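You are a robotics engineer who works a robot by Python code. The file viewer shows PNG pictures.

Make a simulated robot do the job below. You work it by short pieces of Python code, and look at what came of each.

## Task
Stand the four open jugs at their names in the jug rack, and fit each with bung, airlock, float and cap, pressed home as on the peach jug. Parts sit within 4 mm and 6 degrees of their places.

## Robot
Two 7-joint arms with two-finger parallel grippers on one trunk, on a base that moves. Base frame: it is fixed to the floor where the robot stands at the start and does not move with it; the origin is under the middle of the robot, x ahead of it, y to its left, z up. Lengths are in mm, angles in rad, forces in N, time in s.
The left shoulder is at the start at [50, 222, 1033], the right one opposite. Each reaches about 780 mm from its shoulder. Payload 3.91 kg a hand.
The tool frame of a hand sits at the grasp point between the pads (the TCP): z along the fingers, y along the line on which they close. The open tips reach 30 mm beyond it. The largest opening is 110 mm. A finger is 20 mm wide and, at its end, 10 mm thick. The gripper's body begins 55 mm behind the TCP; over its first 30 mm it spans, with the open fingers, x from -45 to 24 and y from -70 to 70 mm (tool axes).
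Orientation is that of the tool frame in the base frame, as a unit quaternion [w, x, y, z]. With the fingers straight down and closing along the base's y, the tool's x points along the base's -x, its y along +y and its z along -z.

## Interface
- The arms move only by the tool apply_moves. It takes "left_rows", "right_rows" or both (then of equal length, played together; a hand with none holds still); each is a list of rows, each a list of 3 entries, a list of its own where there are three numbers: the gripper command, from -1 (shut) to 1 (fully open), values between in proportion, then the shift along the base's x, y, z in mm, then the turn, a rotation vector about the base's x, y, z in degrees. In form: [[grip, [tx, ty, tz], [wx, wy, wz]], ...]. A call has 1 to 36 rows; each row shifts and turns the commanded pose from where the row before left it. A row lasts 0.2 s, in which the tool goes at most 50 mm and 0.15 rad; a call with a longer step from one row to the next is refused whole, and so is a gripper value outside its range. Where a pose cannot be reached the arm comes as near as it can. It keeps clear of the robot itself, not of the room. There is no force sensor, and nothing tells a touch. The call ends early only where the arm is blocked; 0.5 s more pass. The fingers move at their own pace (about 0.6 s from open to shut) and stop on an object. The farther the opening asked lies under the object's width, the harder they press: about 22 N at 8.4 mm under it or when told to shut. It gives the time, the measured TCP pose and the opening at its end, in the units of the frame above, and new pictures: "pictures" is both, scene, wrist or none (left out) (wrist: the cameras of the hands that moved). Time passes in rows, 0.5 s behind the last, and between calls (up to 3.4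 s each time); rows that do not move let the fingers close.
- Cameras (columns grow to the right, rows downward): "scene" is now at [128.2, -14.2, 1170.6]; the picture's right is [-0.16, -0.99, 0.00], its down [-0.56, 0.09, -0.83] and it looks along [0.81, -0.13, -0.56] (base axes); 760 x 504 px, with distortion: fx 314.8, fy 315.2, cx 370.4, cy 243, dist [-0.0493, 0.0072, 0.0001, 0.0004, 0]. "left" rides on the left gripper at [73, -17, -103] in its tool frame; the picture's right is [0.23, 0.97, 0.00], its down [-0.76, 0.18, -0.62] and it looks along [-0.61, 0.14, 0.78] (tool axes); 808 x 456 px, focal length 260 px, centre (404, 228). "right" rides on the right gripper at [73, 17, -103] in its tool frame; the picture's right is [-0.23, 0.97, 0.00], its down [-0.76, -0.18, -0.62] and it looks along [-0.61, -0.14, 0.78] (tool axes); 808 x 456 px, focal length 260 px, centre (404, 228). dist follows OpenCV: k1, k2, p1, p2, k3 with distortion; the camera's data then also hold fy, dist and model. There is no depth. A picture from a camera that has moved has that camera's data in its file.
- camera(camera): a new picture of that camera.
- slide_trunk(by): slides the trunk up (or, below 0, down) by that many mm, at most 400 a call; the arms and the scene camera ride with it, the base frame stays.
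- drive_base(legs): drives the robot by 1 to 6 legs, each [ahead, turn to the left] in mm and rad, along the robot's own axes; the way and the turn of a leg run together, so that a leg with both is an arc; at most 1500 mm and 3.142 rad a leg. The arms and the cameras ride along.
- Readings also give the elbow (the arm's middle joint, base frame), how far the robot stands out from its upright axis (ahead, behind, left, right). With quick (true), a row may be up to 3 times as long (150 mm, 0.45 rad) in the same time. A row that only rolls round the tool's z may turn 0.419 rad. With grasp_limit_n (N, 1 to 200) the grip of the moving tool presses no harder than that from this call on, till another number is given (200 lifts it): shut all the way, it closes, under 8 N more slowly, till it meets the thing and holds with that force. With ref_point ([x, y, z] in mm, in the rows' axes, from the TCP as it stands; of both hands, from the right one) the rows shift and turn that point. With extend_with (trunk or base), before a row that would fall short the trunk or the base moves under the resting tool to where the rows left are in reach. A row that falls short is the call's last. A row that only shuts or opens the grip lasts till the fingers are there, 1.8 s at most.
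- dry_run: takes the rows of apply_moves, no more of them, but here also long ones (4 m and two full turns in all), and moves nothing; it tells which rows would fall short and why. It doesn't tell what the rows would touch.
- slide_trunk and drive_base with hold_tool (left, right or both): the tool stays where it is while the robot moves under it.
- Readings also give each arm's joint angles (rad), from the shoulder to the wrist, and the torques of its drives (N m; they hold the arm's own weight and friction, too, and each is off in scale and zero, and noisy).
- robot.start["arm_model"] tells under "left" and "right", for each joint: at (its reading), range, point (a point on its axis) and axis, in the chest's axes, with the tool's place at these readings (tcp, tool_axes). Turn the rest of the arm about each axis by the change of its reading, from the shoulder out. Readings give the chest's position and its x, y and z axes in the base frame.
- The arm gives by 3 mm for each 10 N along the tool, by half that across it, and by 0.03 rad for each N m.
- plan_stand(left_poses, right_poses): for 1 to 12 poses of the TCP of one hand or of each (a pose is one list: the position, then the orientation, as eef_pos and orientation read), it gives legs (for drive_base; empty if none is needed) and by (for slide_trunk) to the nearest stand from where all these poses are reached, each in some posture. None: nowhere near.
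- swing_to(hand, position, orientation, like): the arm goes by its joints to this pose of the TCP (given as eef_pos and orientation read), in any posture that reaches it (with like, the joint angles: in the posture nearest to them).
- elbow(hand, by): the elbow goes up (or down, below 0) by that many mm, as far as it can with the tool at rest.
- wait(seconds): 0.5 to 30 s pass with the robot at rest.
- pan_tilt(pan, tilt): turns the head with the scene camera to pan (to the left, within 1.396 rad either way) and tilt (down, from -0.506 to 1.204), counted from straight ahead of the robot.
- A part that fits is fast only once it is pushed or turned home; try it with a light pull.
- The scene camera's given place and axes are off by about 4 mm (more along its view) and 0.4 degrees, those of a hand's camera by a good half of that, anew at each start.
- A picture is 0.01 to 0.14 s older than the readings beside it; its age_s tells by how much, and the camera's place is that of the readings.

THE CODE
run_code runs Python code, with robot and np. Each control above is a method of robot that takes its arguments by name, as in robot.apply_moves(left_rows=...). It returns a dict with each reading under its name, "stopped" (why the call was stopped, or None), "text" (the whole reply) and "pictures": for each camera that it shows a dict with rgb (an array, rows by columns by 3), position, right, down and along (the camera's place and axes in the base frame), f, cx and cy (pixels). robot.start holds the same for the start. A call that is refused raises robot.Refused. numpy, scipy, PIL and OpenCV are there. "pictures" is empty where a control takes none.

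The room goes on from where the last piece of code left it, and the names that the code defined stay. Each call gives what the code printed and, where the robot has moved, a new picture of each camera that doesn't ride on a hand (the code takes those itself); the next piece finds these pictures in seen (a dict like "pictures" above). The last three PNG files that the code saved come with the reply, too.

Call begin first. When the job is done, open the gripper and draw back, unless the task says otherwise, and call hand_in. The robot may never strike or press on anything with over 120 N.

Request:
begin()

```text
The code runs in /workdir/runs/start0.
clock: 0.0
left_eef_pos: [483.1, 162.1, 1066.5]
left_orientation: [-0.001, 0.0, 1.0, -0.001]
left_opening: 110.0
left_joint angles: [2.176, 0.503, -1.791, 1.302, -1.084, 1.791, -2.347]
left_joint torques: [12.7, -1.26, 4.7, -2.97, 0.17, 0.01, -0.07]
left_elbow: [274.4, 350.2, 1179.8]
right_eef_pos: [305.7, -154.3, 1041.2]
right_orientation: [0.001, 0.0, 1.0, 0.0]
right_opening: 110.2
right_joint angles: [1.974, 0.78, -1.272, 2.084, -1.007, 1.906, -1.695]
right_joint torques: [8.05, -1.39, 4.26, -2.75, -0.04, -0.14, 0.08]
right_elbow: [257.3, -417.7, 1128.6]
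trunk travel left (down, up): [-275.0, 207.0]
robot x, y, heading: [-1.8, 2.5, -0.001]
stands out: [531.0, 293.0, 418.0, 484.0]
chest position: [1.4, 0.3, 1032.9]
chest axes: [[1.0, 0.0, 0.0], [0.0, 1.0, 0.0], [0.0, 0.0, 1.0]]
head pan, tilt: [-0.161, 0.6]
at 0 s; pictures: scene
```

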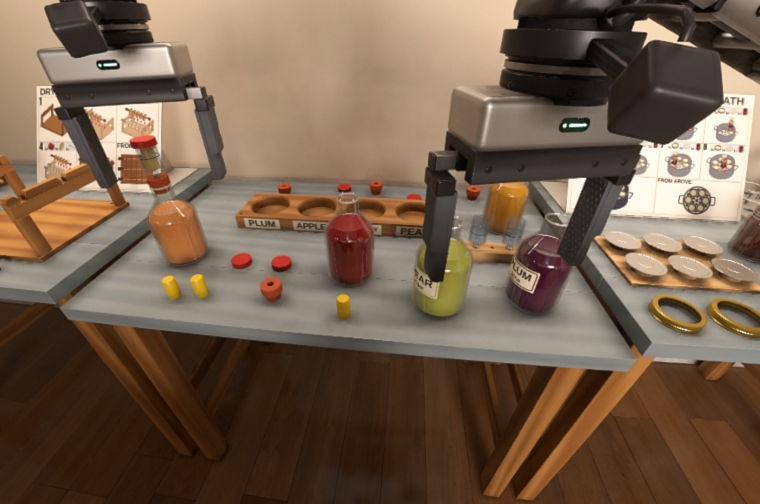

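```python
import json, cv2
from PIL import Image
print({k:(v if k not in('pictures',) else list(v.keys())) for k,v in robot.start.items()})
def save(p,name,s=1):
    im=Image.fromarray(p['rgb'].astype(np.uint8))
    if s!=1: im=im.resize((int(im.width*s),int(im.height*s)),Image.LANCZOS)
    im.save(name)
for c in ['scene','left','right']:
    r=robot.camera(camera=c)
    p=r['pictures'][c]
    print({k:v for k,v in p.items() if k!='rgb'})
    save(p,c+'.png',2)
```

```text
{'stopped': None, 'text': 'clock: 0.0\nleft_eef_pos: [483.1, 162.1, 1066.5]\nleft_orientation: [-0.001, 0.0, 1.0, -0.001]\nleft_opening: 110.0\nleft_joint angles: [2.176, 0.503, -1.791, 1.302, -1.084, 1.791, -2.347]\nleft_joint torques: [12.7, -1.26, 4.7, -2.97, 0.17, 0.01, -0.07]\nleft_elbow: [274.4, 350.2, 1179.8]\nright_eef_pos: [305.7, -154.3, 1041.2]\nright_orientation: [0.001, 0.0, 1.0, 0.0]\nright_opening: 110.2\nright_joint angles: [1.974, 0.78, -1.272, 2.084, -1.007, 1.906, -1.695]\nright_joint torques: [8.05, -1.39, 4.26, -2.75, -0.04, -0.14, 0.08]\nright_elbow: [257.3, -417.7, 1128.6]\ntrunk travel left (down, up): [-275.0, 207.0]\nrobot x, y, heading: [-1.8, 2.5, -0.001]\nstands out: [531.0, 293.0, 418.0, 484.0]\nchest position: [1.4, 0.3, 1032.9]\nchest axes: [[1.0, 0.0, 0.0], [0.0, 1.0, 0.0], [0.0, 0.0, 1.0]]\nhead pan, tilt: [-0.161, 0.6]', 'clock': 0.0, 'left_eef_pos': [483.1, 162.1, 1066.5], 'left_orientation': [-0.001, 0.0, 1.0, -0.001], 'left_opening': 110.0, 'left_joint angles': [2.176, 0.503, -1.791, 1.302, -1.084, 1.791, -2.347], 'left_joint torques': [12.7, -1.26, 4.7, -2.97, 0.17, 0.01, -0.07], 'left_elbow': [274.4, 350.2, 1179.8], 'right_eef_pos': [305.7, -154.3, 1041.2], 'right_orientation': [0.001, 0.0, 1.0, 0.0], 'right_opening': 110.2, 'right_joint angles': [1.974, 0.78, -1.272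, 2.084, -1.007, 1.906, -1.695], 'right_joint torques': [8.05, -1.39, 4.26, -2.75, -0.04, -0.14, 0.08], 'right_elbow': [257.3, -417.7, 1128.6], 'trunk travel left (down, up)': [-275.0, 207.0], 'robot x, y, heading': [-1.8, 2.5, -0.001], 'stands out': [531.0, 293.0, 418.0, 484.0], 'chest position': [1.4, 0.3, 1032.9], 'chest axes': [[1.0, 0.0, 0.0], [0.0, 1.0, 0.0], [0.0, 0.0, 1.0]], 'head pan, tilt': [-0.161, 0.6], 'pictures': ['scene', 'right', 'left'], 'arm_model': {'left': {'at': [2.17712, 0.50335, -1.79018, 1.30149, -1.08333, 1.79106, -2.34712], 'range': [[-1.15192, 2.96706], [-0.40143, 2.56563], [-2.56563, 2.56563], [0.03491, 2.51327], [-2.86234, 2.86234], [-2.00713, 2.00713], [-3.00197, 3.00197]], 'point': [[50.0, 157.8, 0.0], [50.0, 222.2, 0.0], [114.3, 265.3, 44.6], [274.4, 348.7, 150.3], [348.6, 298.4, 179.7], [482.6, 162.1, 222.6], [482.6, 162.1, 167.6]], 'axis': [[0.0, -1.0, 0.0], [-0.5698, 0.0, 0.8218], [-0.7198, -0.4823, -0.4992], [0.47, 0.1906, -0.8619], [-0.6839, 0.6959, -0.2191], [0.7132, 0.701, 0.0004], [-0.0007, 0.0001, 1.0]], 'slides': [False, False, False, False, False, False, False], 'tcp': [482.7, 162.1, 32.6], 'tool_axes': [[-1.0, -0.0006, -0.0007], [-0.0006, 1.0, -0.0001], [0.0007, -0.0001, -1.0]]}, 'right': {'at': [1.97379, 0.77946, -1.27217, 2.08305, -1.00705, 1.90607, -1.69506], 'range': [[-1.15192, 2.96706], [-0.40143, 2.56563], [-2.56563, 2.56563], [0.03491, 2.51327], [-2.86234, 2.86234], [-2.00713, 2.00713], [-3.00197, 3.00197]], 'point': [[50.0, -157.8, 0.0], [50.0, -222.2, 0.0], [108.4, -285.0, 24.9], [254.8, -417.8, 93.7], [281.9, -337.1, 134.1], [304.9, -153.6, 198.5], [304.9, -153.6, 143.5]], 'axis': [[0.0, -1.0, 0.0], [0.3921, 0.0, -0.9199], [0.6543, -0.7029, 0.2789], [-0.565, -0.2093, 0.7981], [0.1174, 0.9371, 0.3289], [-0.9922, 0.1244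, -0.0003], [0.0002, -0.0002, -1.0]], 'slides': [False, False, False, False, False, False, False], 'tcp': [305.0, -153.6, 8.5], 'tool_axes': [[-1.0, 0.0004, -0.0002], [0.0004, 1.0, -0.0002], [0.0002, -0.0002, -1.0]]}}}
{'position': array([ 128.2,  -14.2, 1170.6]), 'right': array([-0.1592, -0.9872,  0.    ]), 'down': array([-0.5576,  0.0899, -0.8252]), 'along': array([ 0.8147, -0.1314, -0.5648]), 'f': 314.8, 'cx': 370.4, 'cy': 243.0, 'fy': 315.2, 'dist': array([-0.0493,  0.0072,  0.0001,  0.0004,  0.    ]), 'model': 'radial', 'age_s': 0.086}
{'position': array([ 410. ,  145.6, 1168.6]), 'right': array([-0.2276,  0.9737, -0.0013]), 'down': array([0.7609, 0.1787, 0.6238]), 'along': array([ 0.6077,  0.141 , -0.7817]), 'f': 259.5, 'cx': 404.0, 'cy': 228.0, 'age_s': 0.096}
{'position': array([ 231.7, -136.4, 1144.3]), 'right': array([ 2.261e-01,  9.741e-01, -5.000e-04]), 'down': array([ 0.7618, -0.1765,  0.6233]), 'along': array([ 0.607 , -0.1413, -0.782 ]), 'f': 259.5, 'cx': 404.0, 'cy': 228.0, 'age_s': 0.071}
at 0 s; pictures: scene.png, left.png, right.png
```

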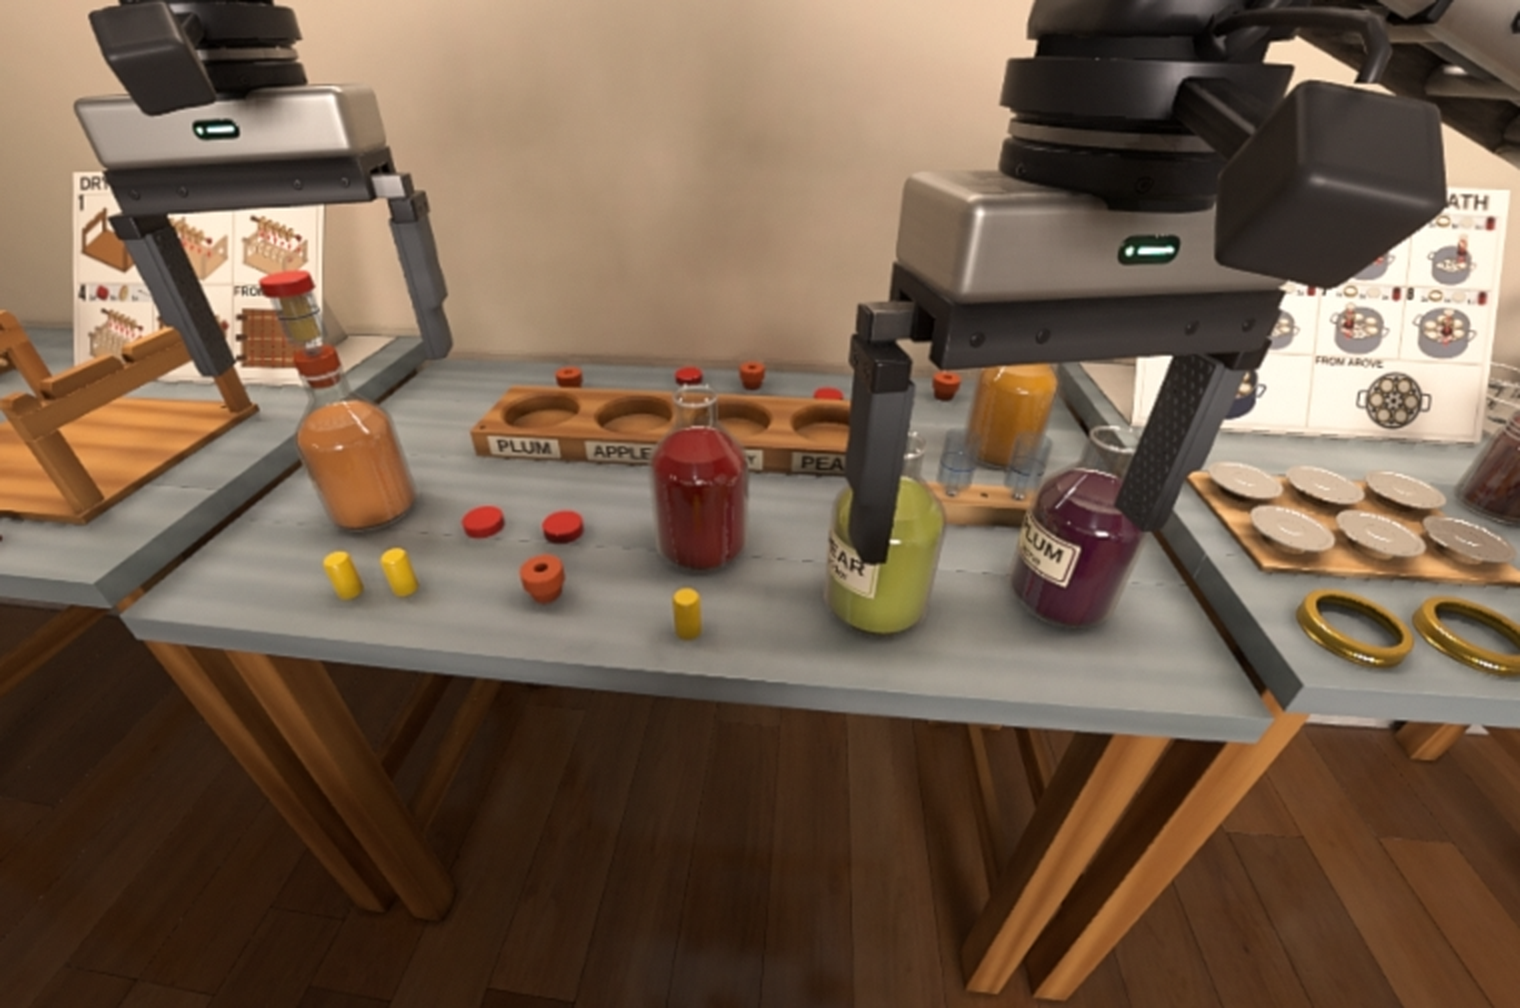

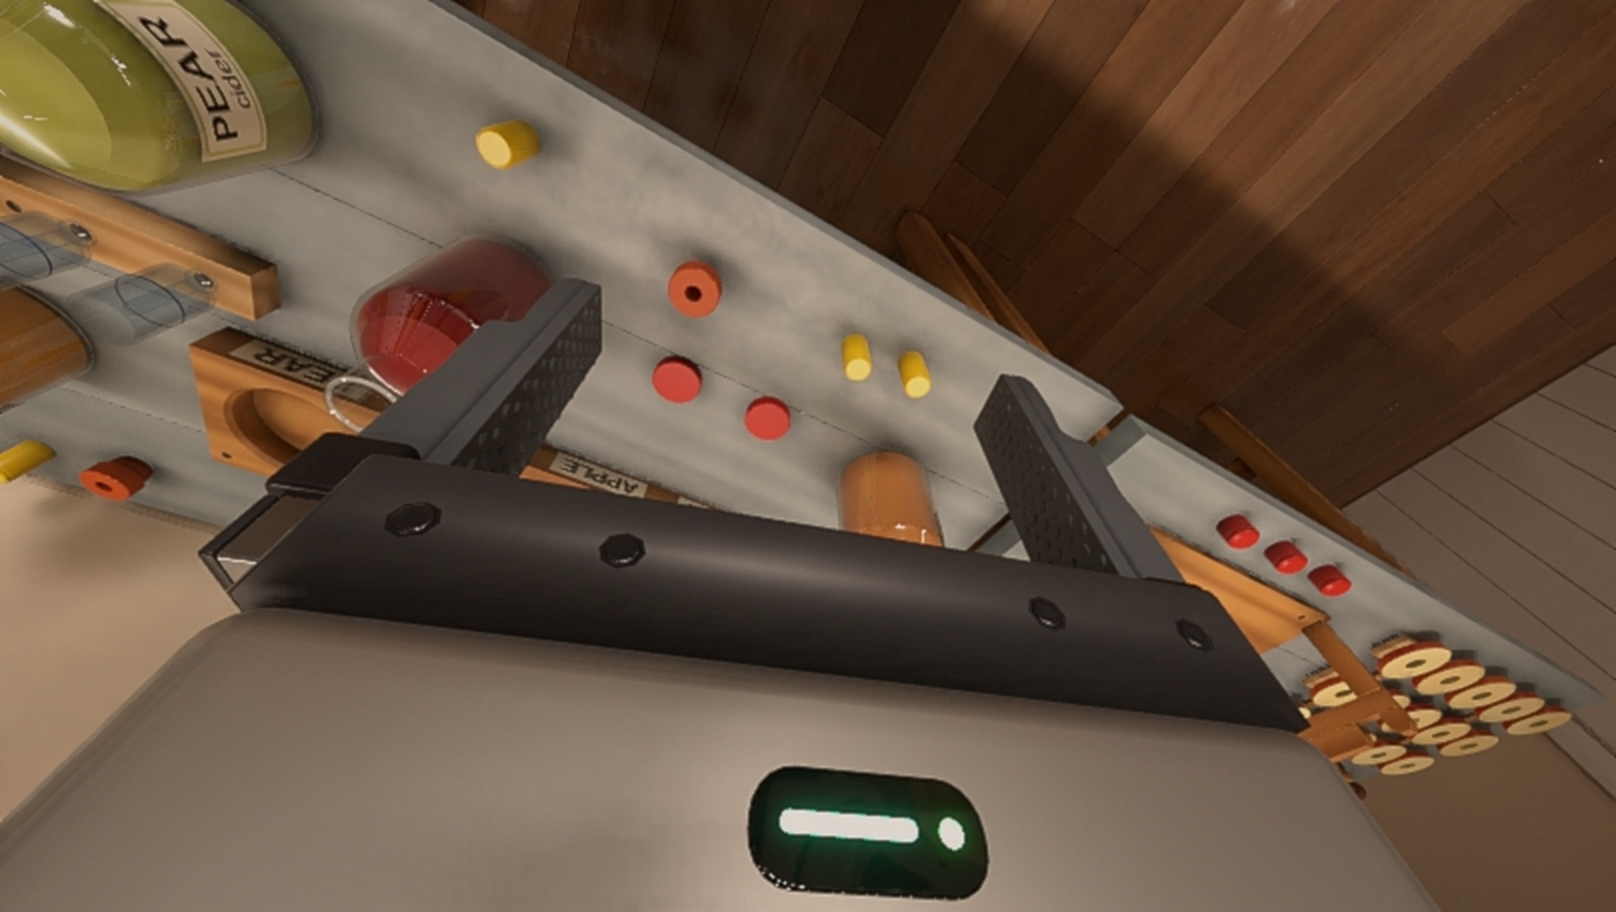

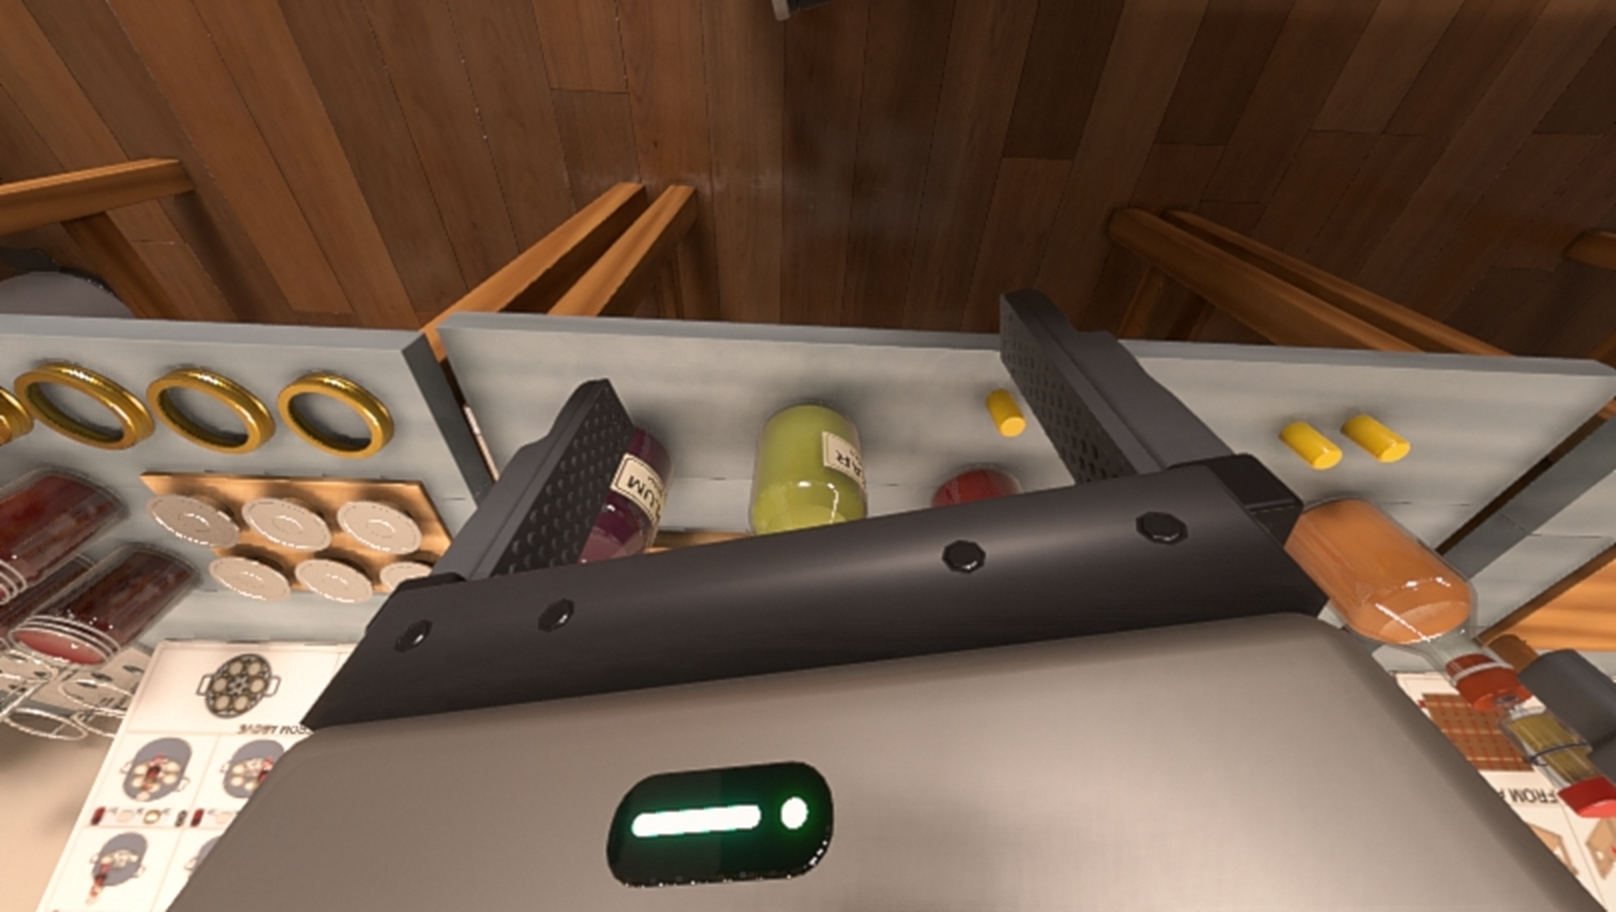

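```python
from scipy.spatial.transform import Rotation as Rot
np.set_printoptions(precision=1,suppress=True,linewidth=160)
S={'last':robot.start}
G={'left':1.0,'right':1.0}
def q2R(q): return Rot.from_quat([q[1],q[2],q[3],q[0]])
def R2q(R):
    x,y,z,w=R.as_quat(); return [w,x,y,z]
def upd(r):
    if 'left_eef_pos' in r: S['last']=r
    if r.get('stopped'): print('STOPPED:',r['stopped'])
    return r
def pose(h):
    r=S['last']; return np.array(r[h+'_eef_pos'],float), q2R(r[h+'_orientation'])
def st(h=None):
    r=S['last']
    for k in ([h] if h else ['left','right']):
        R=q2R(r[k+'_orientation']).as_matrix()
        print(k,'pos',r[k+'_eef_pos'],'open',r[k+'_opening'],'z',np.round(R[:,2],3).tolist(),'y',np.round(R[:,1],3).tolist(),'j',r[k+'_joint angles'],'elb',r[k+'_elbow'])
def rows_to(p0,R0,p1,R1,g,step=40,astep=0.13):
    d=np.array(p1,float)-p0; rv=(R1*R0.inv()).as_rotvec()
    n=int(max(1,np.ceil(np.linalg.norm(d)/step),np.ceil(np.linalg.norm(rv)/astep)))
    return [[float(g),(d/n).tolist(),np.degrees(rv/n).tolist()] for _ in range(n)]
def play(h,rows,**kw):
    r=None
    for i in range(0,len(rows),36):
        r=upd(robot.apply_moves(**{h+'_rows':rows[i:i+36]},**kw))
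        if r.get('stopped'): break
    return r
def go(h,p=None,R=None,g=None,step=40,astep=0.13,**kw):
    p0,R0=pose(h)
    if p is None: p=p0
    if R is None: R=R0
    if g is not None: G[h]=g
    return play(h,rows_to(p0,R0,p,R,G[h],step,astep),**kw)
def ray(p,u,v):
    if 'dist' in p:
        K=np.array([[p['f'],0,p['cx']],[0,p.get('fy',p['f']),p['cy']],[0,0,1]])
        x,y=cv2.undistortPoints(np.array([[[u,v]]],float),K,np.array(p['dist'],float))[0,0]
    else: x=(u-p['cx'])/p['f']; y=(v-p['cy'])/p['f']
    d=np.array(p['along'])+x*np.array(p['right'])+y*np.array(p['down'])
    return np.array(p['position'],float),d/np.linalg.norm(d)
def onz(p,u,v,z):
    o,d=ray(p,u,v); return o+d*(z-o[2])/d[2]
def proj(p,X):
    X=np.atleast_2d(X)-np.array(p['position'])
    z=X@p['along']; x=X@p['right']/z; y=X@p['down']/z
    if 'dist' in p:
        k1,k2,p1,p2,k3=p['dist']; r2=x*x+y*y; k=1+k1*r2+k2*r2**2+k3*r2**3
        x,y=x*k+2*p1*x*y+p2*(r2+2*x*x), y*k+p1*(r2+2*y*y)+2*p2*x*y
    return np.stack([p['cx']+p['f']*x,p['cy']+p.get('fy',p['f'])*y],-1)
def tri(obs):
    A=np.zeros((3,3));b=np.zeros(3);L=[]
    for p,u,v in obs:
        o,d=ray(p,u,v);M=np.eye(3)-np.outer(d,d);A+=M;b+=M@o;L.append((o,M))
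    X=np.linalg.solve(A,b)
    return X,[round(float(np.linalg.norm(M@(X-o))),1) for o,M in L]
def cam(c):
    return robot.camera(camera=c)['pictures'][c]
def crop(p,name,box,s=4,grid=True):
    x0,y0,x1,y1=[int(b) for b in box]
    im=Image.fromarray(p['rgb'].astype(np.uint8)).crop((x0,y0,x1,y1)).resize(((x1-x0)*s,(y1-y0)*s),Image.BICUBIC)
    a=np.array(im)
    if grid:
        for x in range((x0+19)//20*20,x1,20):
            X=int((x-x0+.5)*s); cv2.line(a,(X,0),(X,8),(0,255,255),1); cv2.putText(a,str(x),(X-12,20),0,0.4,(0,255,255),1)
        for y in range((y0+19)//20*20,y1,20):
            Y=int((y-y0+.5)*s); cv2.line(a,(0,Y),(8,Y),(0,255,255),1); cv2.putText(a,str(y),(10,Y+4),0,0.4,(0,255,255),1)
    Image.fromarray(a).save(name)
P0={k:v for k,v in robot.start['pictures'].items()}
print(robot.dry_run(left_rows=[[1,[-130,260,100],[0,0,0]]],right_rows=[[1,[0,-260,100],[0,0,0]]])['text'])
```

```text
left hand would fall short: row 1 (row 1: joint 1, 3, 6 at its end (1 is at the shoulder); short by 3.0 mm and 0.0 rad; another posture of the arm reaches the last pose; with extend_with the robot looks for a place from which the rows are in reach)
right hand would fall short: row 1 (row 1: joint 1, 6 at its end (1 is at the shoulder); short by 69.0 mm and 0.0 rad; another posture of the arm reaches the last pose; with extend_with the robot looks for a place from which the rows are in reach)
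at 0 s; pictures: scene
```

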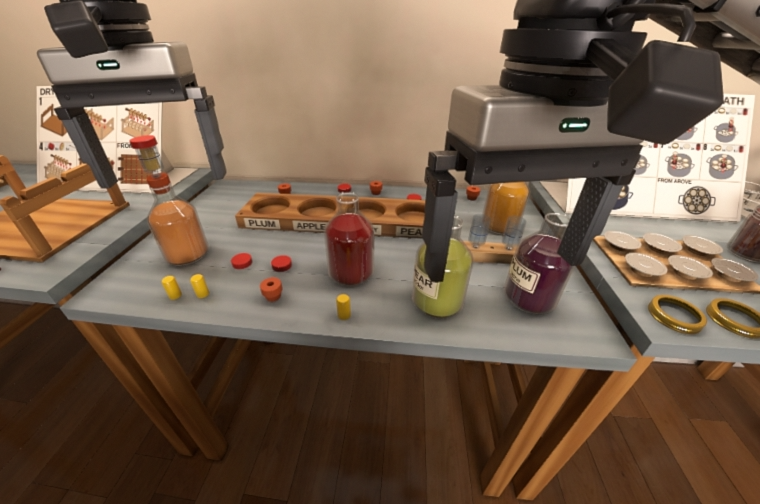

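```python
ps,pl,pr=cam('scene'),cam('left'),cam('right')
print('float top',tri([(ps,343,298),(pl,247.5,74),(pr,505.5,212)]))
print('float2 top',tri([(ps,197.5,278),(pl,428.5,184.5),(pr,662,228)]))
print('bung top',tri([(ps,271,283),(pl,346.5,146.5)]))
print('cap top',tri([(ps,281,262),(pl,338,190)]))
print('peach cap',tri([(ps,143.5,139),(pr,796,401)]))
print('table corner',tri([(ps,61,309),(pl,571,211),(pr,808,189)]))
for dl,dr in [([-100,260,0],[30,-260,0]),([-130,240,30],[0,-200,0])]:
    print(robot.dry_run(left_rows=[[1,dl,[0,0,0]]],right_rows=[[1,dr,[0,0,0]]])['text'])
```

```text
float top (array([503.7, -30.4, 803. ]), [2.6, 0.7, 2.3])
float2 top (array([601.1, 229.3, 798.9]), [1.8, 0.9, 1.6])
bung top (array([570.2,  94.8, 796.7]), [1.2, 1.2])
cap top (array([659.7,  85.8, 775.3]), [0.1, 0.1])
peach cap (array([ 773.2,  314.4, 1007.6]), [0.1, 0.1])
table corner (array([632.2, 532.4, 730.4]), [9.8, 13.2, 3.8])
every row is in reach
every row is in reach
at 0 s; pictures: scene
```

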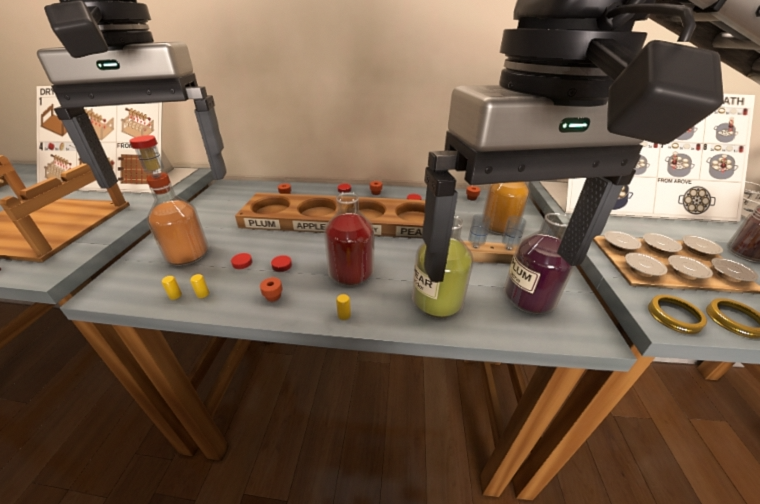

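```python
n=7
r=upd(robot.apply_moves(left_rows=[[1,[-100/n,260/n,0],[0,0,0]]]*n,right_rows=[[1,[30/n,-260/n,0],[0,0,0]]]*n))
st()
ps=cam('scene'); P0['s1']=ps
crop(ps,'a.png',(100,120,380,340),5); crop(ps,'b.png',(340,120,640,340),5)
for nm,uv in dict(FL=(61,308),FR=(637,362),BL=(213,180),BR=(527,182)).items(): print(nm,onz(ps,*uv,760))
```

```text
left pos [381.2, 422.6, 1065.6] open 110.0 z [-0.002, -0.002, -1.0] y [-0.0, 1.0, -0.002] j [2.457, 1.21, -1.957, 1.557, -1.269, 2.023, -2.784] elb [133.4, 494.9, 1126.2]
right pos [333.8, -413.5, 1042.3] open 110.2 z [0.002, 0.0, -1.0] y [0.0, 1.0, 0.0] j [2.681, 1.356, -2.149, 1.798, -1.236, 2.019, -2.688] elb [95.2, -509.7, 1100.0]
FL [603.5 487.7 760. ]
FR [ 339.1 -461.3  760. ]
BL [1172.7  349.8  760. ]
BR [ 990.4 -674.8  760. ]
at 3 s; pictures: scene, a.png, b.png
```

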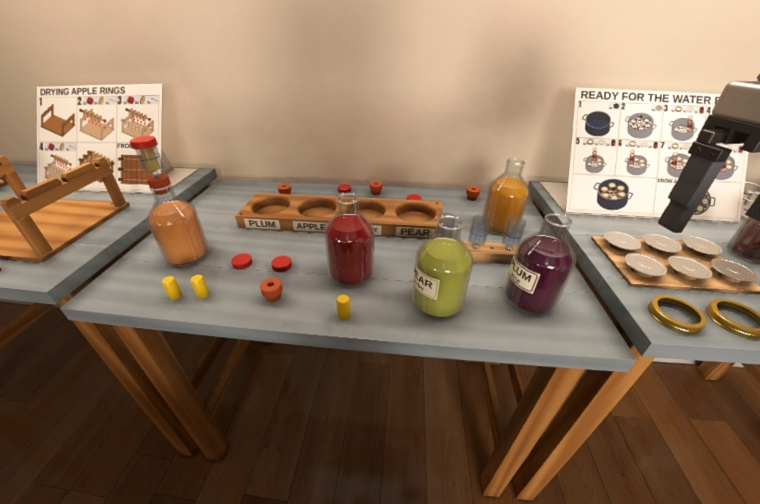

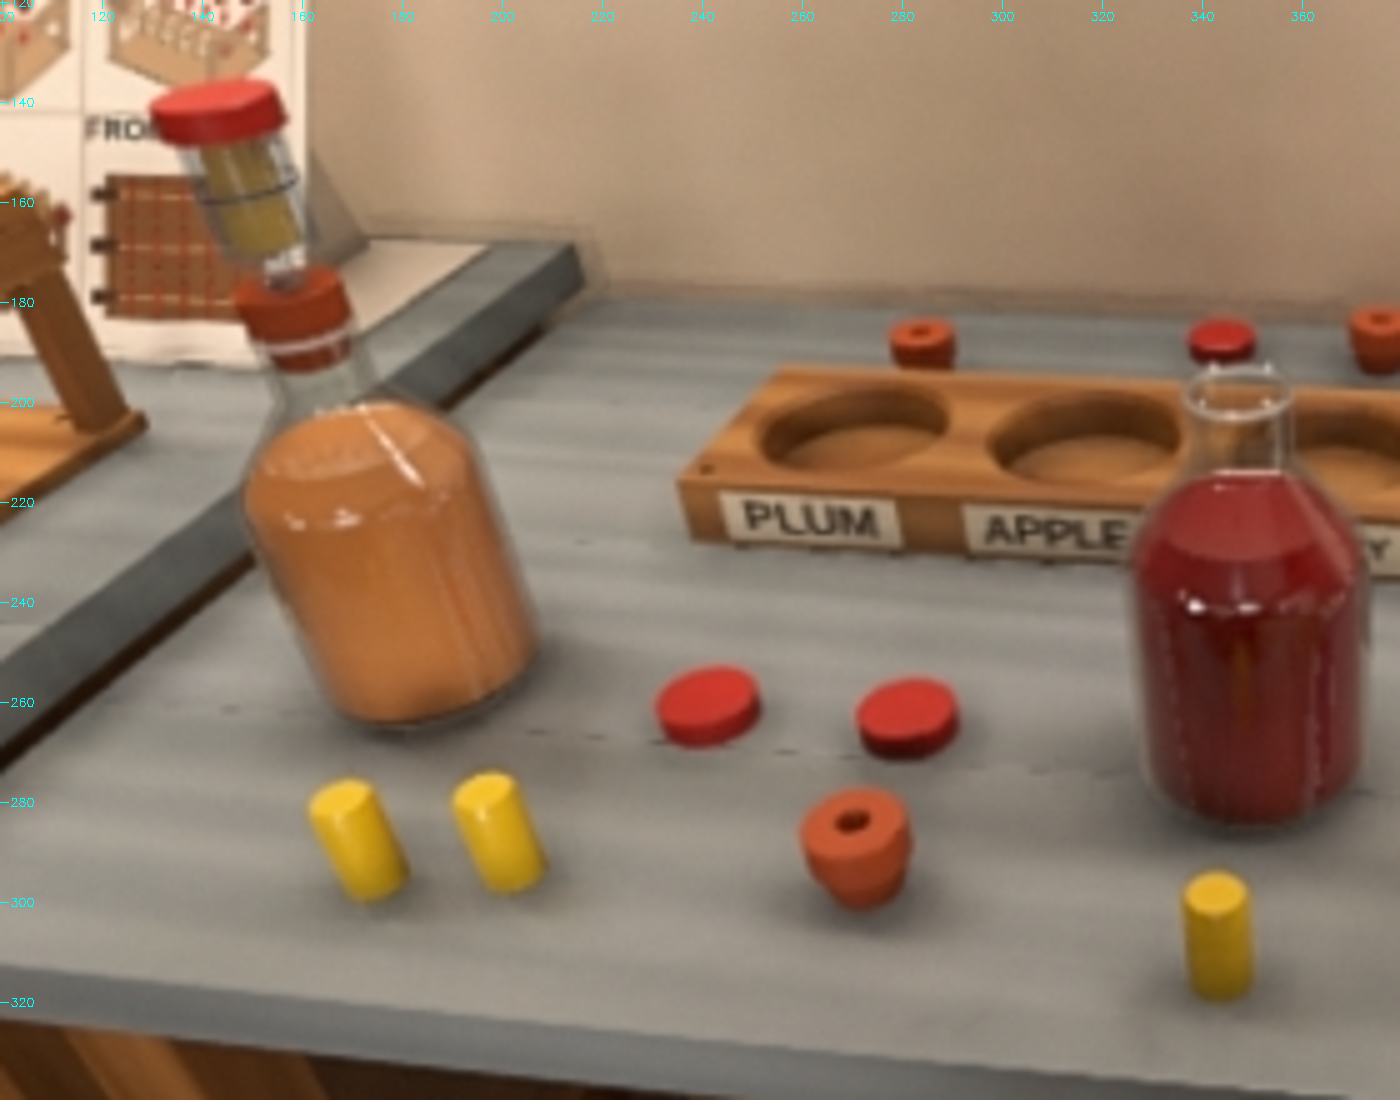

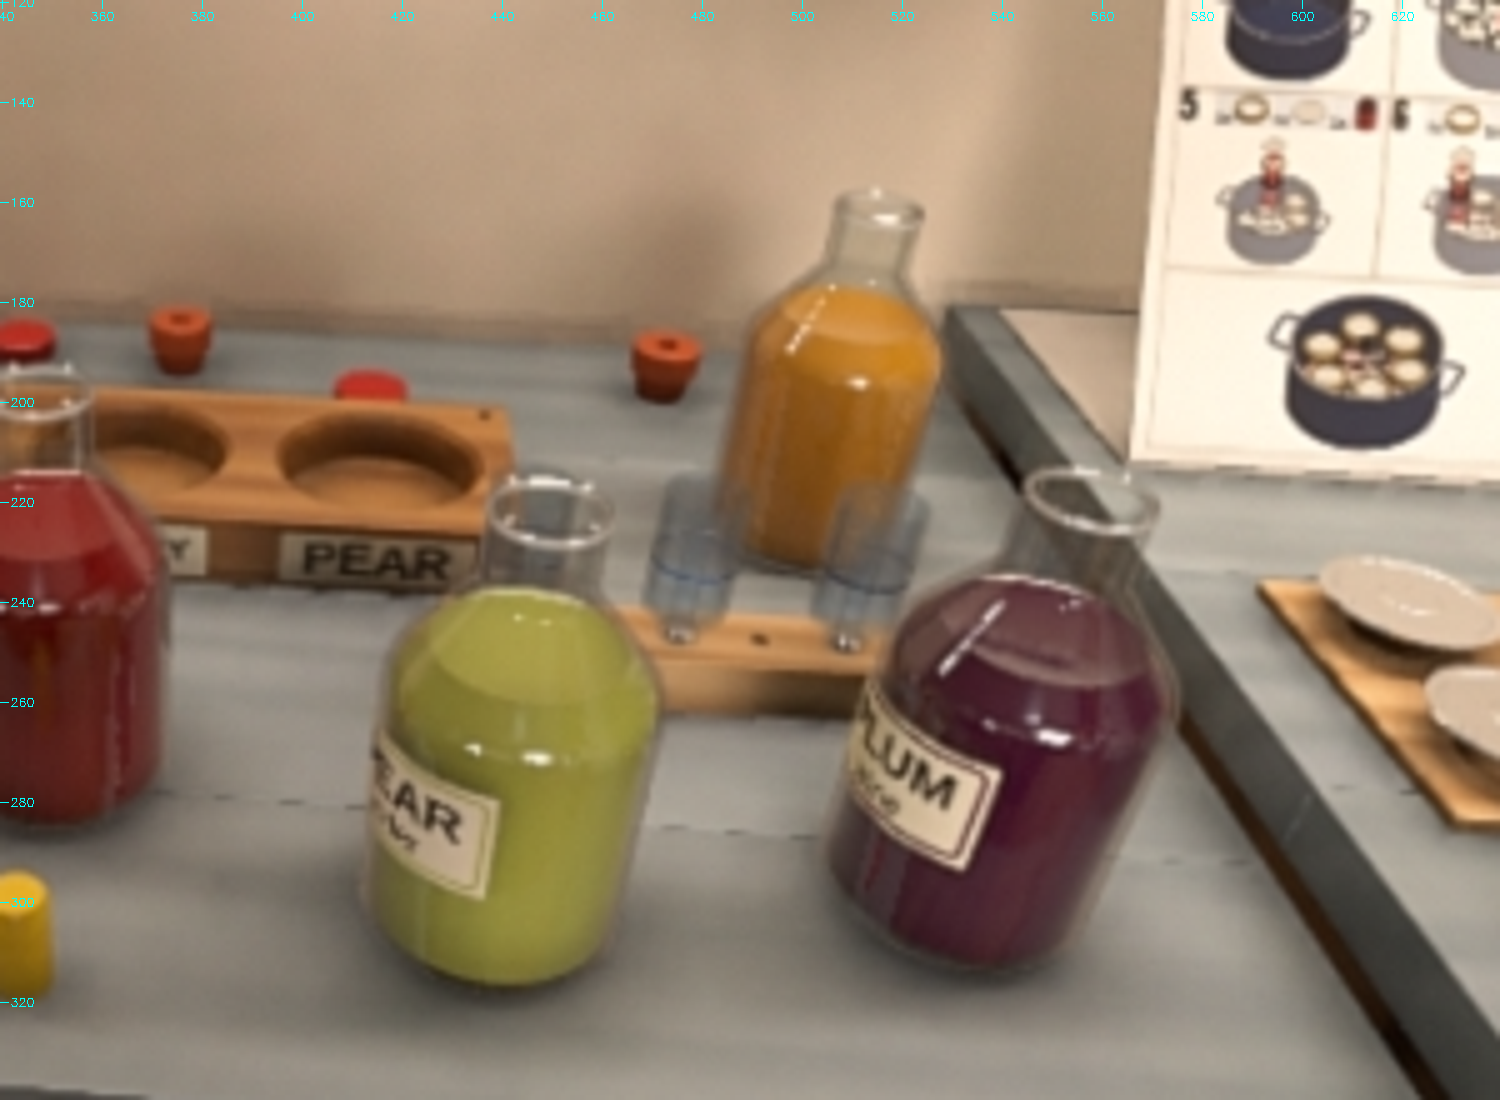

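```python
r=upd(robot.pan_tilt(pan=-0.2,tilt=1.2)); p=r['pictures']['scene']; save(p,'a.png',2); P0['down']=p
print(r['text'])
r=upd(robot.pan_tilt(pan=-0.26,tilt=0.6))
ps=P0['s1']
FL=onz(ps,61,308,760);FR=onz(ps,637,362,760)
ey=(FL-FR);ey/=np.linalg.norm(ey);ex=np.array([ey[1],-ey[0],0]);C=(FL+FR)/2
print('heading',np.arctan2(ex[1],ex[0]),C)
def T(X): return np.array([(X-C)@ex,(X-C)@ey,X[2]])
for nm,(u,v,z) in dict(robot=(0,0,0),rackFL=(236,215,800),rackFR=(442,226,800),rackBL=(256,193,800),rackBR=(442,201,800),pk1=(270,205.5,800),pk4=(415.5,211,800),bungA=(284,186,795),bungB=(375.5,183.5,795),bungC=(473,188.5,795),capA=(344,187,775),capB=(414,197,775),apple=(515,161.5,930),red=(347,198,930),pear=(450,222,930),plum=(558,220,930),lock1=(475,246,790),lock2=(509,248,790)).items():
    X=onz(ps,u,v,z) if nm!='robot' else np.zeros(3)
    print(nm,X,T(X))
```

```text
clock: 4.0
left_eef_pos: [381.2, 422.5, 1065.7]
left_orientation: [-0.001, 0.0, 1.0, -0.001]
left_opening: 110.0
left_joint angles: [2.457, 1.208, -1.957, 1.557, -1.269, 2.023, -2.784]
left_joint torques: [8.15, -7.44, 5.03, -1.87, 0.17, 0.01, -0.08]
left_elbow: [133.4, 494.9, 1126.2]
right_eef_pos: [333.7, -413.5, 1042.3]
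right_orientation: [0.001, 0.0, 1.0, 0.0]
right_opening: 110.2
right_joint angles: [2.681, 1.354, -2.149, 1.799, -1.234, 2.019, -2.688]
right_joint torques: [5.28, -8.77, 5.14, -1.53, -0.06, -0.13, 0.04]
right_elbow: [95.2, -509.7, 1100.0]
trunk travel left (down, up): [-275.0, 207.0]
robot x, y, heading: [-1.8, 2.5, -0.001]
stands out: [426.0, 293.0, 555.0, 572.0]
chest position: [0.2, 1.1, 1033.2]
chest axes: [[1.0, 0.0, 0.0], [0.0, 1.0, 0.0], [0.0, 0.0, 1.0]]
head pan, tilt: [-0.201, 1.201]
heading -0.2716750546055004 [471.3  13.2 760. ]
robot [0. 0. 0.] [-450.5 -139.2    0. ]
rackFL [834.9 202.6 800. ] [299.4 280.  800. ]
rackFR [ 705.8 -272.2  800. ] [ 302.5 -212.1  800. ]
rackBL [954.2 171.3 800. ] [422.8 281.9 800. ]
rackBR [ 825.6 -315.5  800. ] [ 429.5 -221.6  800. ]
pk1 [871.7 125.1 800. ] [355.7 215.3 800. ]
pk4 [ 783.9 -232.1  800. ] [ 367.  -152.5  800. ]
bungA [999.9  99.2 795. ] [486.2 224.7 795. ]
bungB [ 973.6 -165.6  795. ] [531.9 -37.4 795. ]
bungC [ 896.8 -435.1  795. ] [ 530.2 -317.7  795. ]
capA [1008.3  -75.2  775. ] [541.   58.9 775. ]
capB [ 908.8 -265.5  775. ] [ 496.2 -151.1  775. ]
apple [ 742.9 -440.   930. ] [ 383.3 -363.7  930. ]
red [618.2 -52.4 930. ] [159.1 -23.7 930. ]
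pear [ 513.  -197.9  930. ] [  96.8 -192.2  930. ]
plum [ 492.7 -367.5  930. ] [ 122.8 -361.   930. ]
lock1 [ 632.1 -320.8  790. ] [ 244.5 -278.6  790. ]
lock2 [ 613.5 -389.5  790. ] [ 245.1 -349.8  790. ]
at 5 s; pictures: scene, a.png
```

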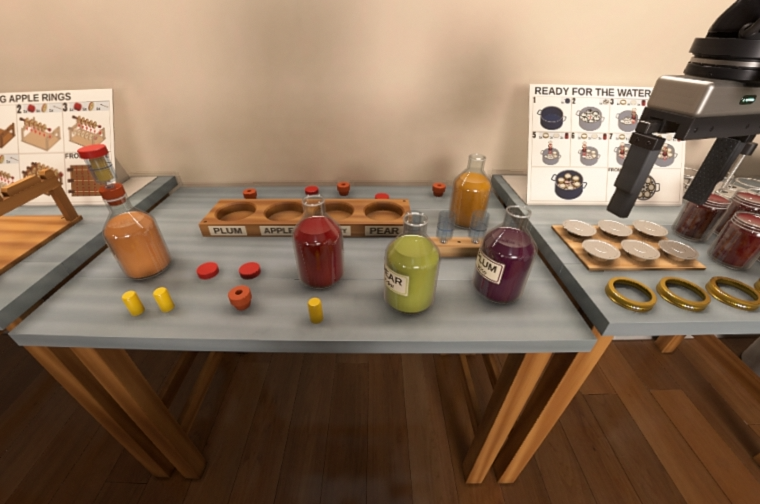

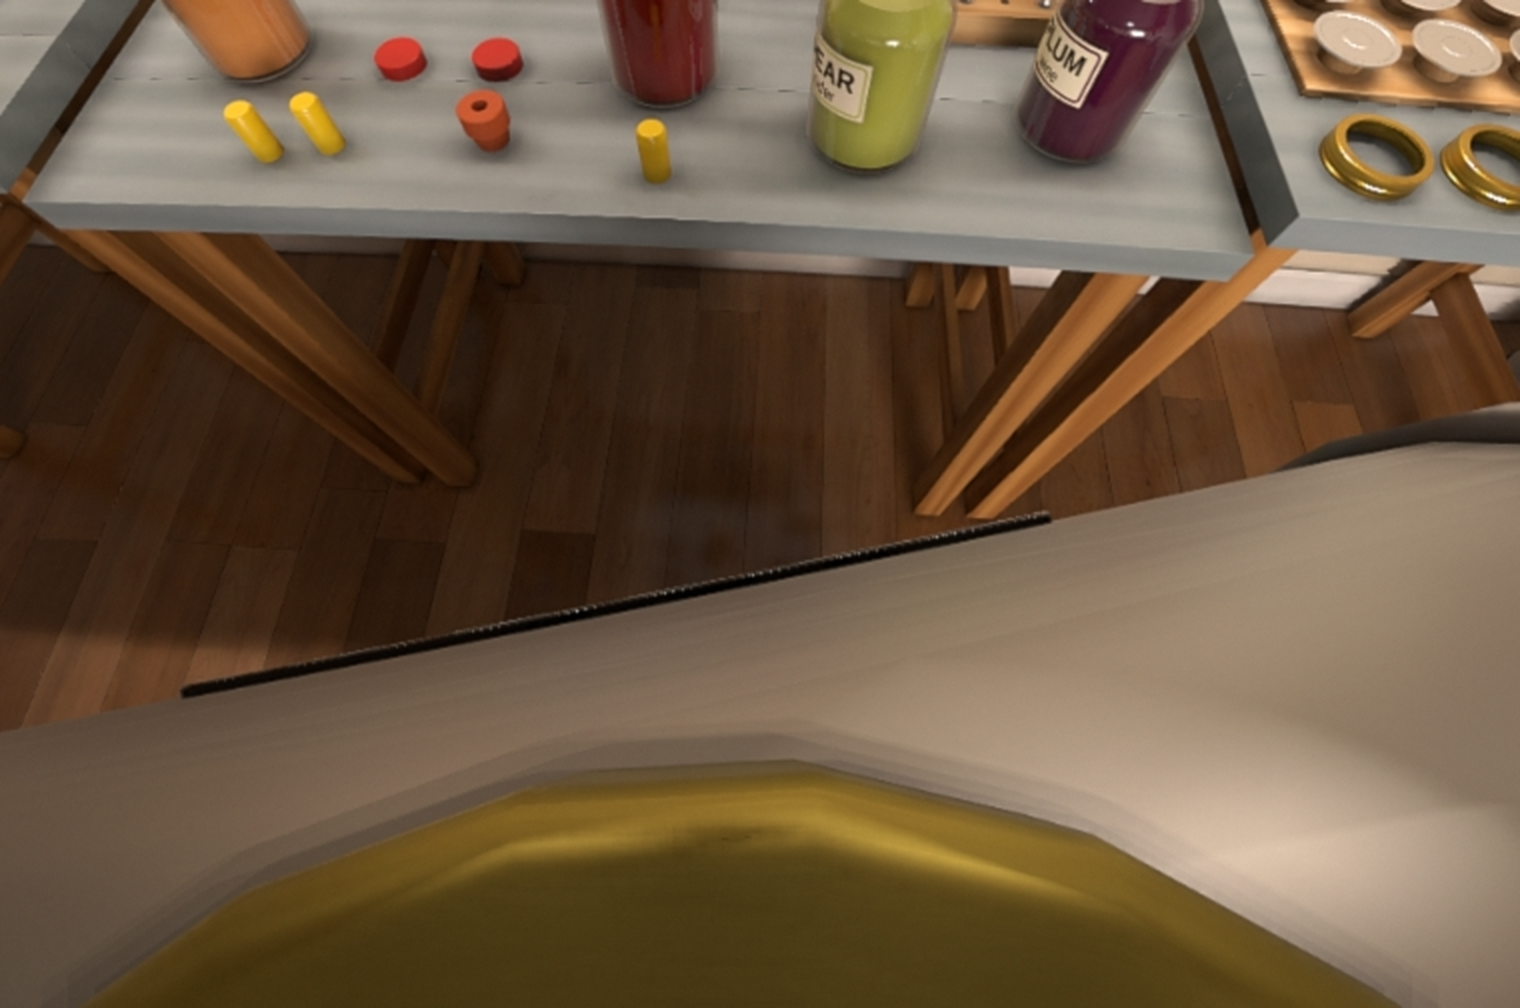

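```python
from scipy.optimize import least_squares
AM=robot.start['arm_model']
def fk(h,q,full=False):
    m=AM[h]; R=np.eye(3); t=np.zeros(3); pts=[]
    for i in range(7):
        a=np.array(m['axis'][i]);a=a/np.linalg.norm(a);p=np.array(m['point'][i])
        pts.append(R@p+t)
        Ri=Rot.from_rotvec(a*(q[i]-m['at'][i])).as_matrix()
        t=R@(p-Ri@p)+t; R=R@Ri
    P=R@np.array(m['tcp'])+t; Rt=R@np.array(m['tool_axes']).T
    return (P,Rt,np.array(pts)) if full else (P,Rt)
def chest():
    r=S['last']; return np.array(r['chest position']),np.array(r['chest axes']).T
for h in ['left','right']:
    c,A=chest(); P,Rt,pts=fk(h,S['last'][h+'_joint angles'],True)
    print(h,c+A@P,pose(h)[0],c+A@pts[3],S['last'][h+'_elbow'])
    print(fk(h,np.zeros(7),True))
def ik_chest(h,P,Rt,q0,w=0.02,margin=0.05):
    rg=np.array(AM[h]['range']);lo=rg[:,0]+margin;hi=rg[:,1]-margin
    q0=np.clip(q0,lo+1e-4,hi-1e-4)
    def f(q):
        p,R=fk(h,q); return np.r_[(p-P)/10,Rot.from_matrix(R@Rt.T).as_rotvec()*30,w*(q-q0)]
    s=least_squares(f,q0,bounds=(lo,hi),max_nfev=60)
    e=f(s.x); return s.x,np.linalg.norm(e[:3])*10,np.linalg.norm(e[3:6])/30
def toolR(yaw,tilt=0.0):
    # fingers down, camera on far side (tool x ahead) ; tilt>0 swings the fingertips ahead; yaw about base z
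    R0=Rot.from_matrix(np.array([[1,0,0],[0,-1,0],[0,0,-1.]]).T)
    return Rot.from_rotvec([0,0,yaw])*Rot.from_rotvec([0,-tilt,0])*R0
print(toolR(0,0.5).as_matrix().round(2).tolist())
```

```text
left [ 380.4  423.6 1064.5] [ 381.2  422.5 1065.7] [ 133.4  495.2 1123.2] [133.4, 494.9, 1126.2]
(array([  50. ,  222.2, -775.7]), array([[-1., -0.,  0.],
       [-0.,  1., -0.],
       [-0., -0., -1.]]), array([[  50. ,  157.8,    0. ],
       [  50. ,  222.2,    0. ],
       [  50. ,  222.2,  -89.3],
       [  69.9,  222.2, -297.6],
       [  49.9,  222.2, -389.8],
       [  50. ,  222.2, -585.7],
       [  50. ,  222.2, -640.7]]))
right [ 334.4 -412.5 1040.7] [ 333.7 -413.5 1042.3] [  95.5 -508.3 1099.8] [95.2, -509.7, 1100.0]
(array([  50.1, -222.3, -775.5]), array([[-1., -0., -0.],
       [-0.,  1., -0.],
       [ 0., -0., -1.]]), array([[  50. , -157.8,    0. ],
       [  50. , -222.2,    0. ],
       [  50. , -222.2,  -89.3],
       [  70. , -222.2, -297.6],
       [  50.1, -222.3, -389.7],
       [  50. , -222.3, -585.5],
       [  50. , -222.3, -640.5]]))
[[0.88, 0.0, 0.48], [0.0, -1.0, 0.0], [0.48, 0.0, -0.88]]
at 5 s; pictures: none, as the robot has not moved
```

```python
r=upd(robot.slide_trunk(by=150)); st(); print(r['chest position'],r['trunk travel left (down, up)'],r['stands out'])
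n=24
rl=[[1,[0,-100/n,-120/n],[0,0,150/n]]]*n; rr=[[1,[40/n,100/n,-100/n],[0,0,-150/n]]]*n
print(robot.dry_run(left_rows=rl,right_rows=rr)['text'])
```

```text
left pos [379.1, 421.9, 1214.8] open 110.0 z [-0.002, -0.002, -1.0] y [-0.002, 1.0, -0.002] j [2.499, 1.203, -2.011, 1.557, -1.253, 2.011, -2.787] elb [133.8, 490.9, 1277.4]
right pos [335.8, -414.0, 1190.8] open 110.2 z [0.002, 0.0, -1.0] y [0.0, 1.0, 0.0] j [2.735, 1.346, -2.215, 1.796, -1.225, 2.005, -2.695] elb [94.5, -509.8, 1249.5]
[0.7, 0.1, 1182.3] [-425.0, 57.0] [425.0, 293.0, 555.0, 572.0]
every row is in reach
at 8 s; pictures: scene
```

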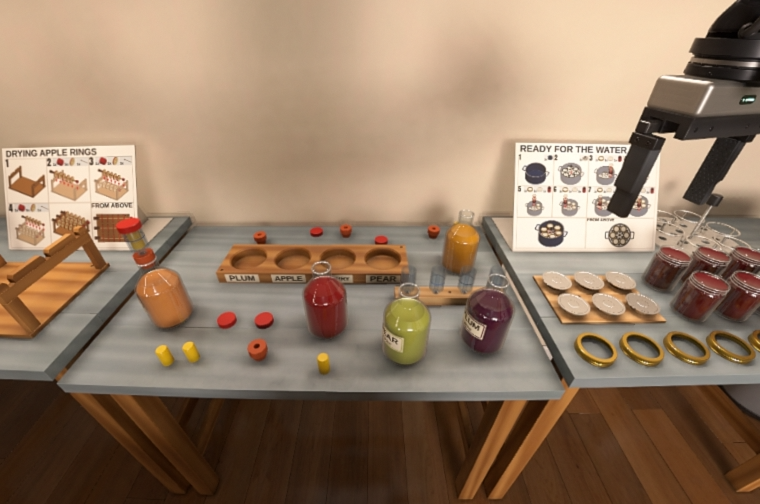

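```python
P0['s2']=cam('scene')
r=upd(robot.apply_moves(left_rows=rl,right_rows=rr,pictures='wrist')); st()
save(r['pictures']['left'],'a.png',1.5); save(r['pictures']['right'],'b.png',1.5)
P0['l2']=r['pictures']['left'];P0['r2']=r['pictures']['right']
```

```text
left pos [380.3, 322.1, 1095.0] open 110.0 z [-0.004, 0.001, -1.0] y [-0.502, -0.865, 0.001] j [2.396, 1.171, -2.199, 1.955, -1.241, 1.606, 0.166] elb [147.2, 488.1, 1270.0]
right pos [374.9, -313.6, 1089.4] open 110.2 z [-0.004, -0.001, -1.0] y [0.502, -0.865, -0.001] j [2.356, 1.185, -2.155, 1.991, -1.258, 1.607, 0.201] elb [147.8, -493.6, 1266.0]
at 14 s; pictures: scene, a.png, b.png
```

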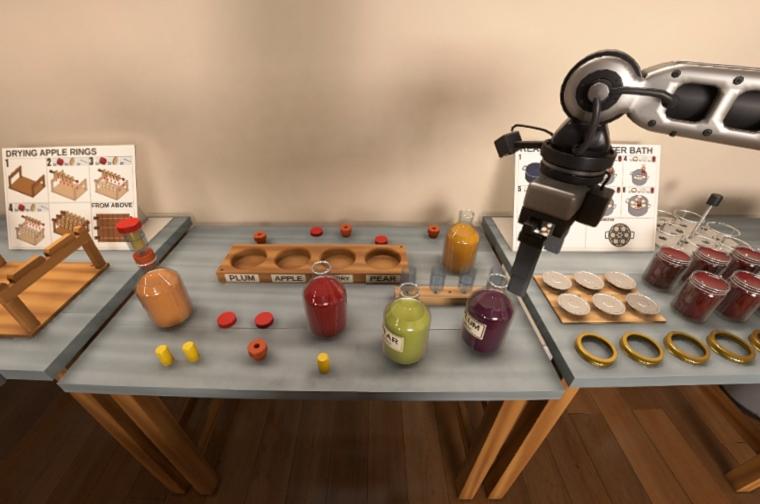

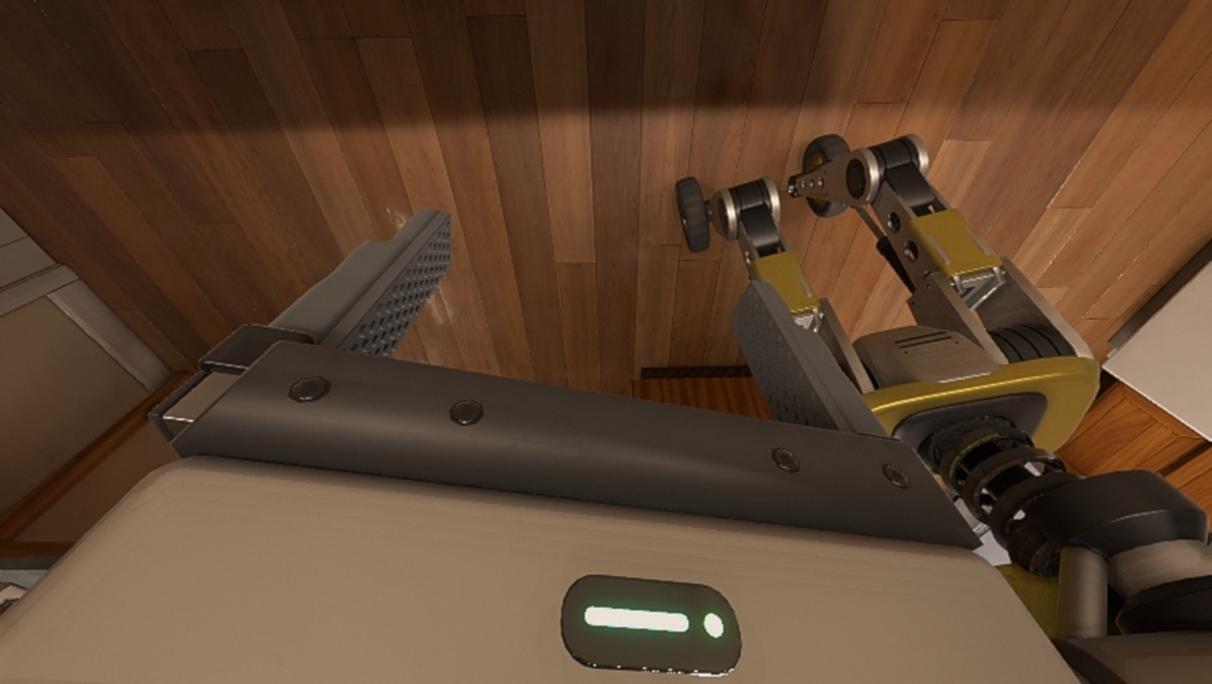

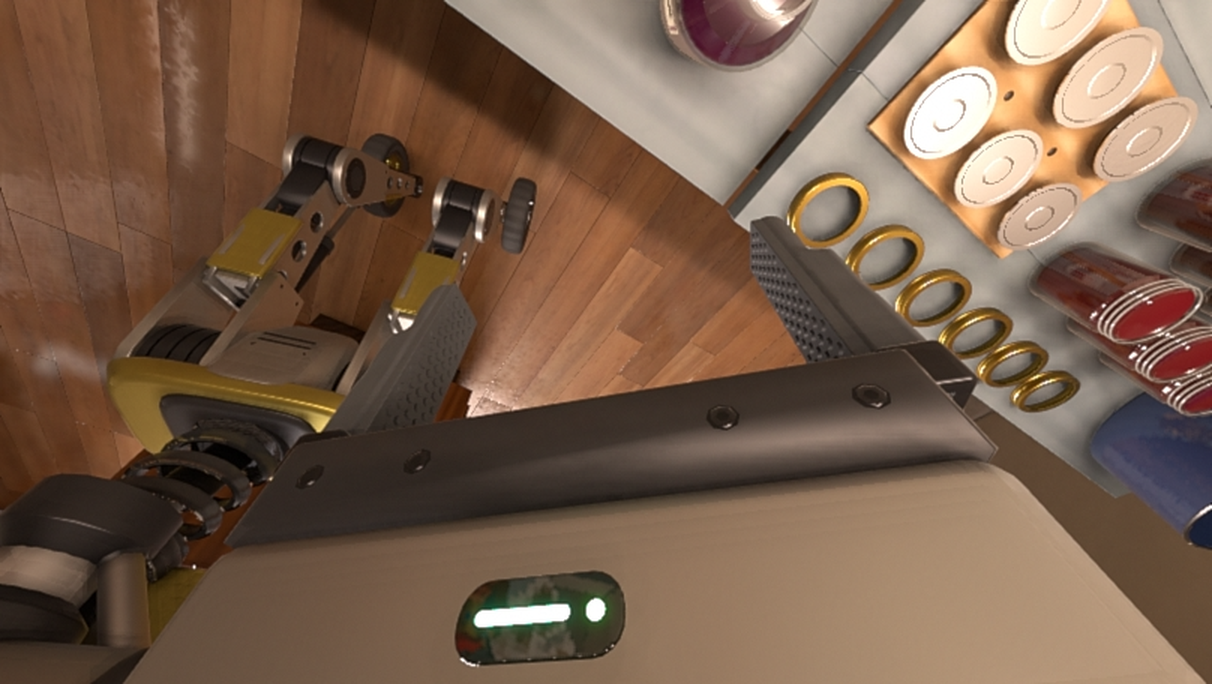

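```python
l,rr_=P0['l2'],P0['r2']
k=1/1.5
for nm,a,b in [('Lknee',(748,200),(313,160)),('Rknee',(903,160),(460,200)),('Lthigh',(783,275),(252,242)),('Rthigh',(955,245),(425,280)),('pelvis',(925,345),(285,345)),('yellowfront',(975,378),(235,378)),('Lwheel',(692,214),(385,175))]:
    print(nm,tri([(l,a[0]*k,a[1]*k),(rr_,b[0]*k,b[1]*k)]))
print(r['stands out'])
# refine table geometry with two scene views
crop(P0['s2'],'a.png',(200,195,520,325),5)
```

```text
Lknee (array([146.4, 125.9, 498.7]), [5.5, 5.5])
Rknee (array([ 152.2, -116.2,  515.6]), [0.1, 0.1])
Lthigh (array([ 80.1, 122.8, 667.2]), [10.0, 10.0])
Rthigh (array([  75.2, -112.6,  669.5]), [2.5, 2.5])
pelvis (array([ 34.7,   2.9, 815.8]), [1.7, 1.7])
yellowfront (array([ 53.3,   2.3, 893.8]), [1.3, 1.3])
Lwheel (array([-13.1, 184.7, 106.3]), [2.7, 2.7])
[477.0, 293.0, 560.0, 561.0]
at 14 s; pictures: a.png
```

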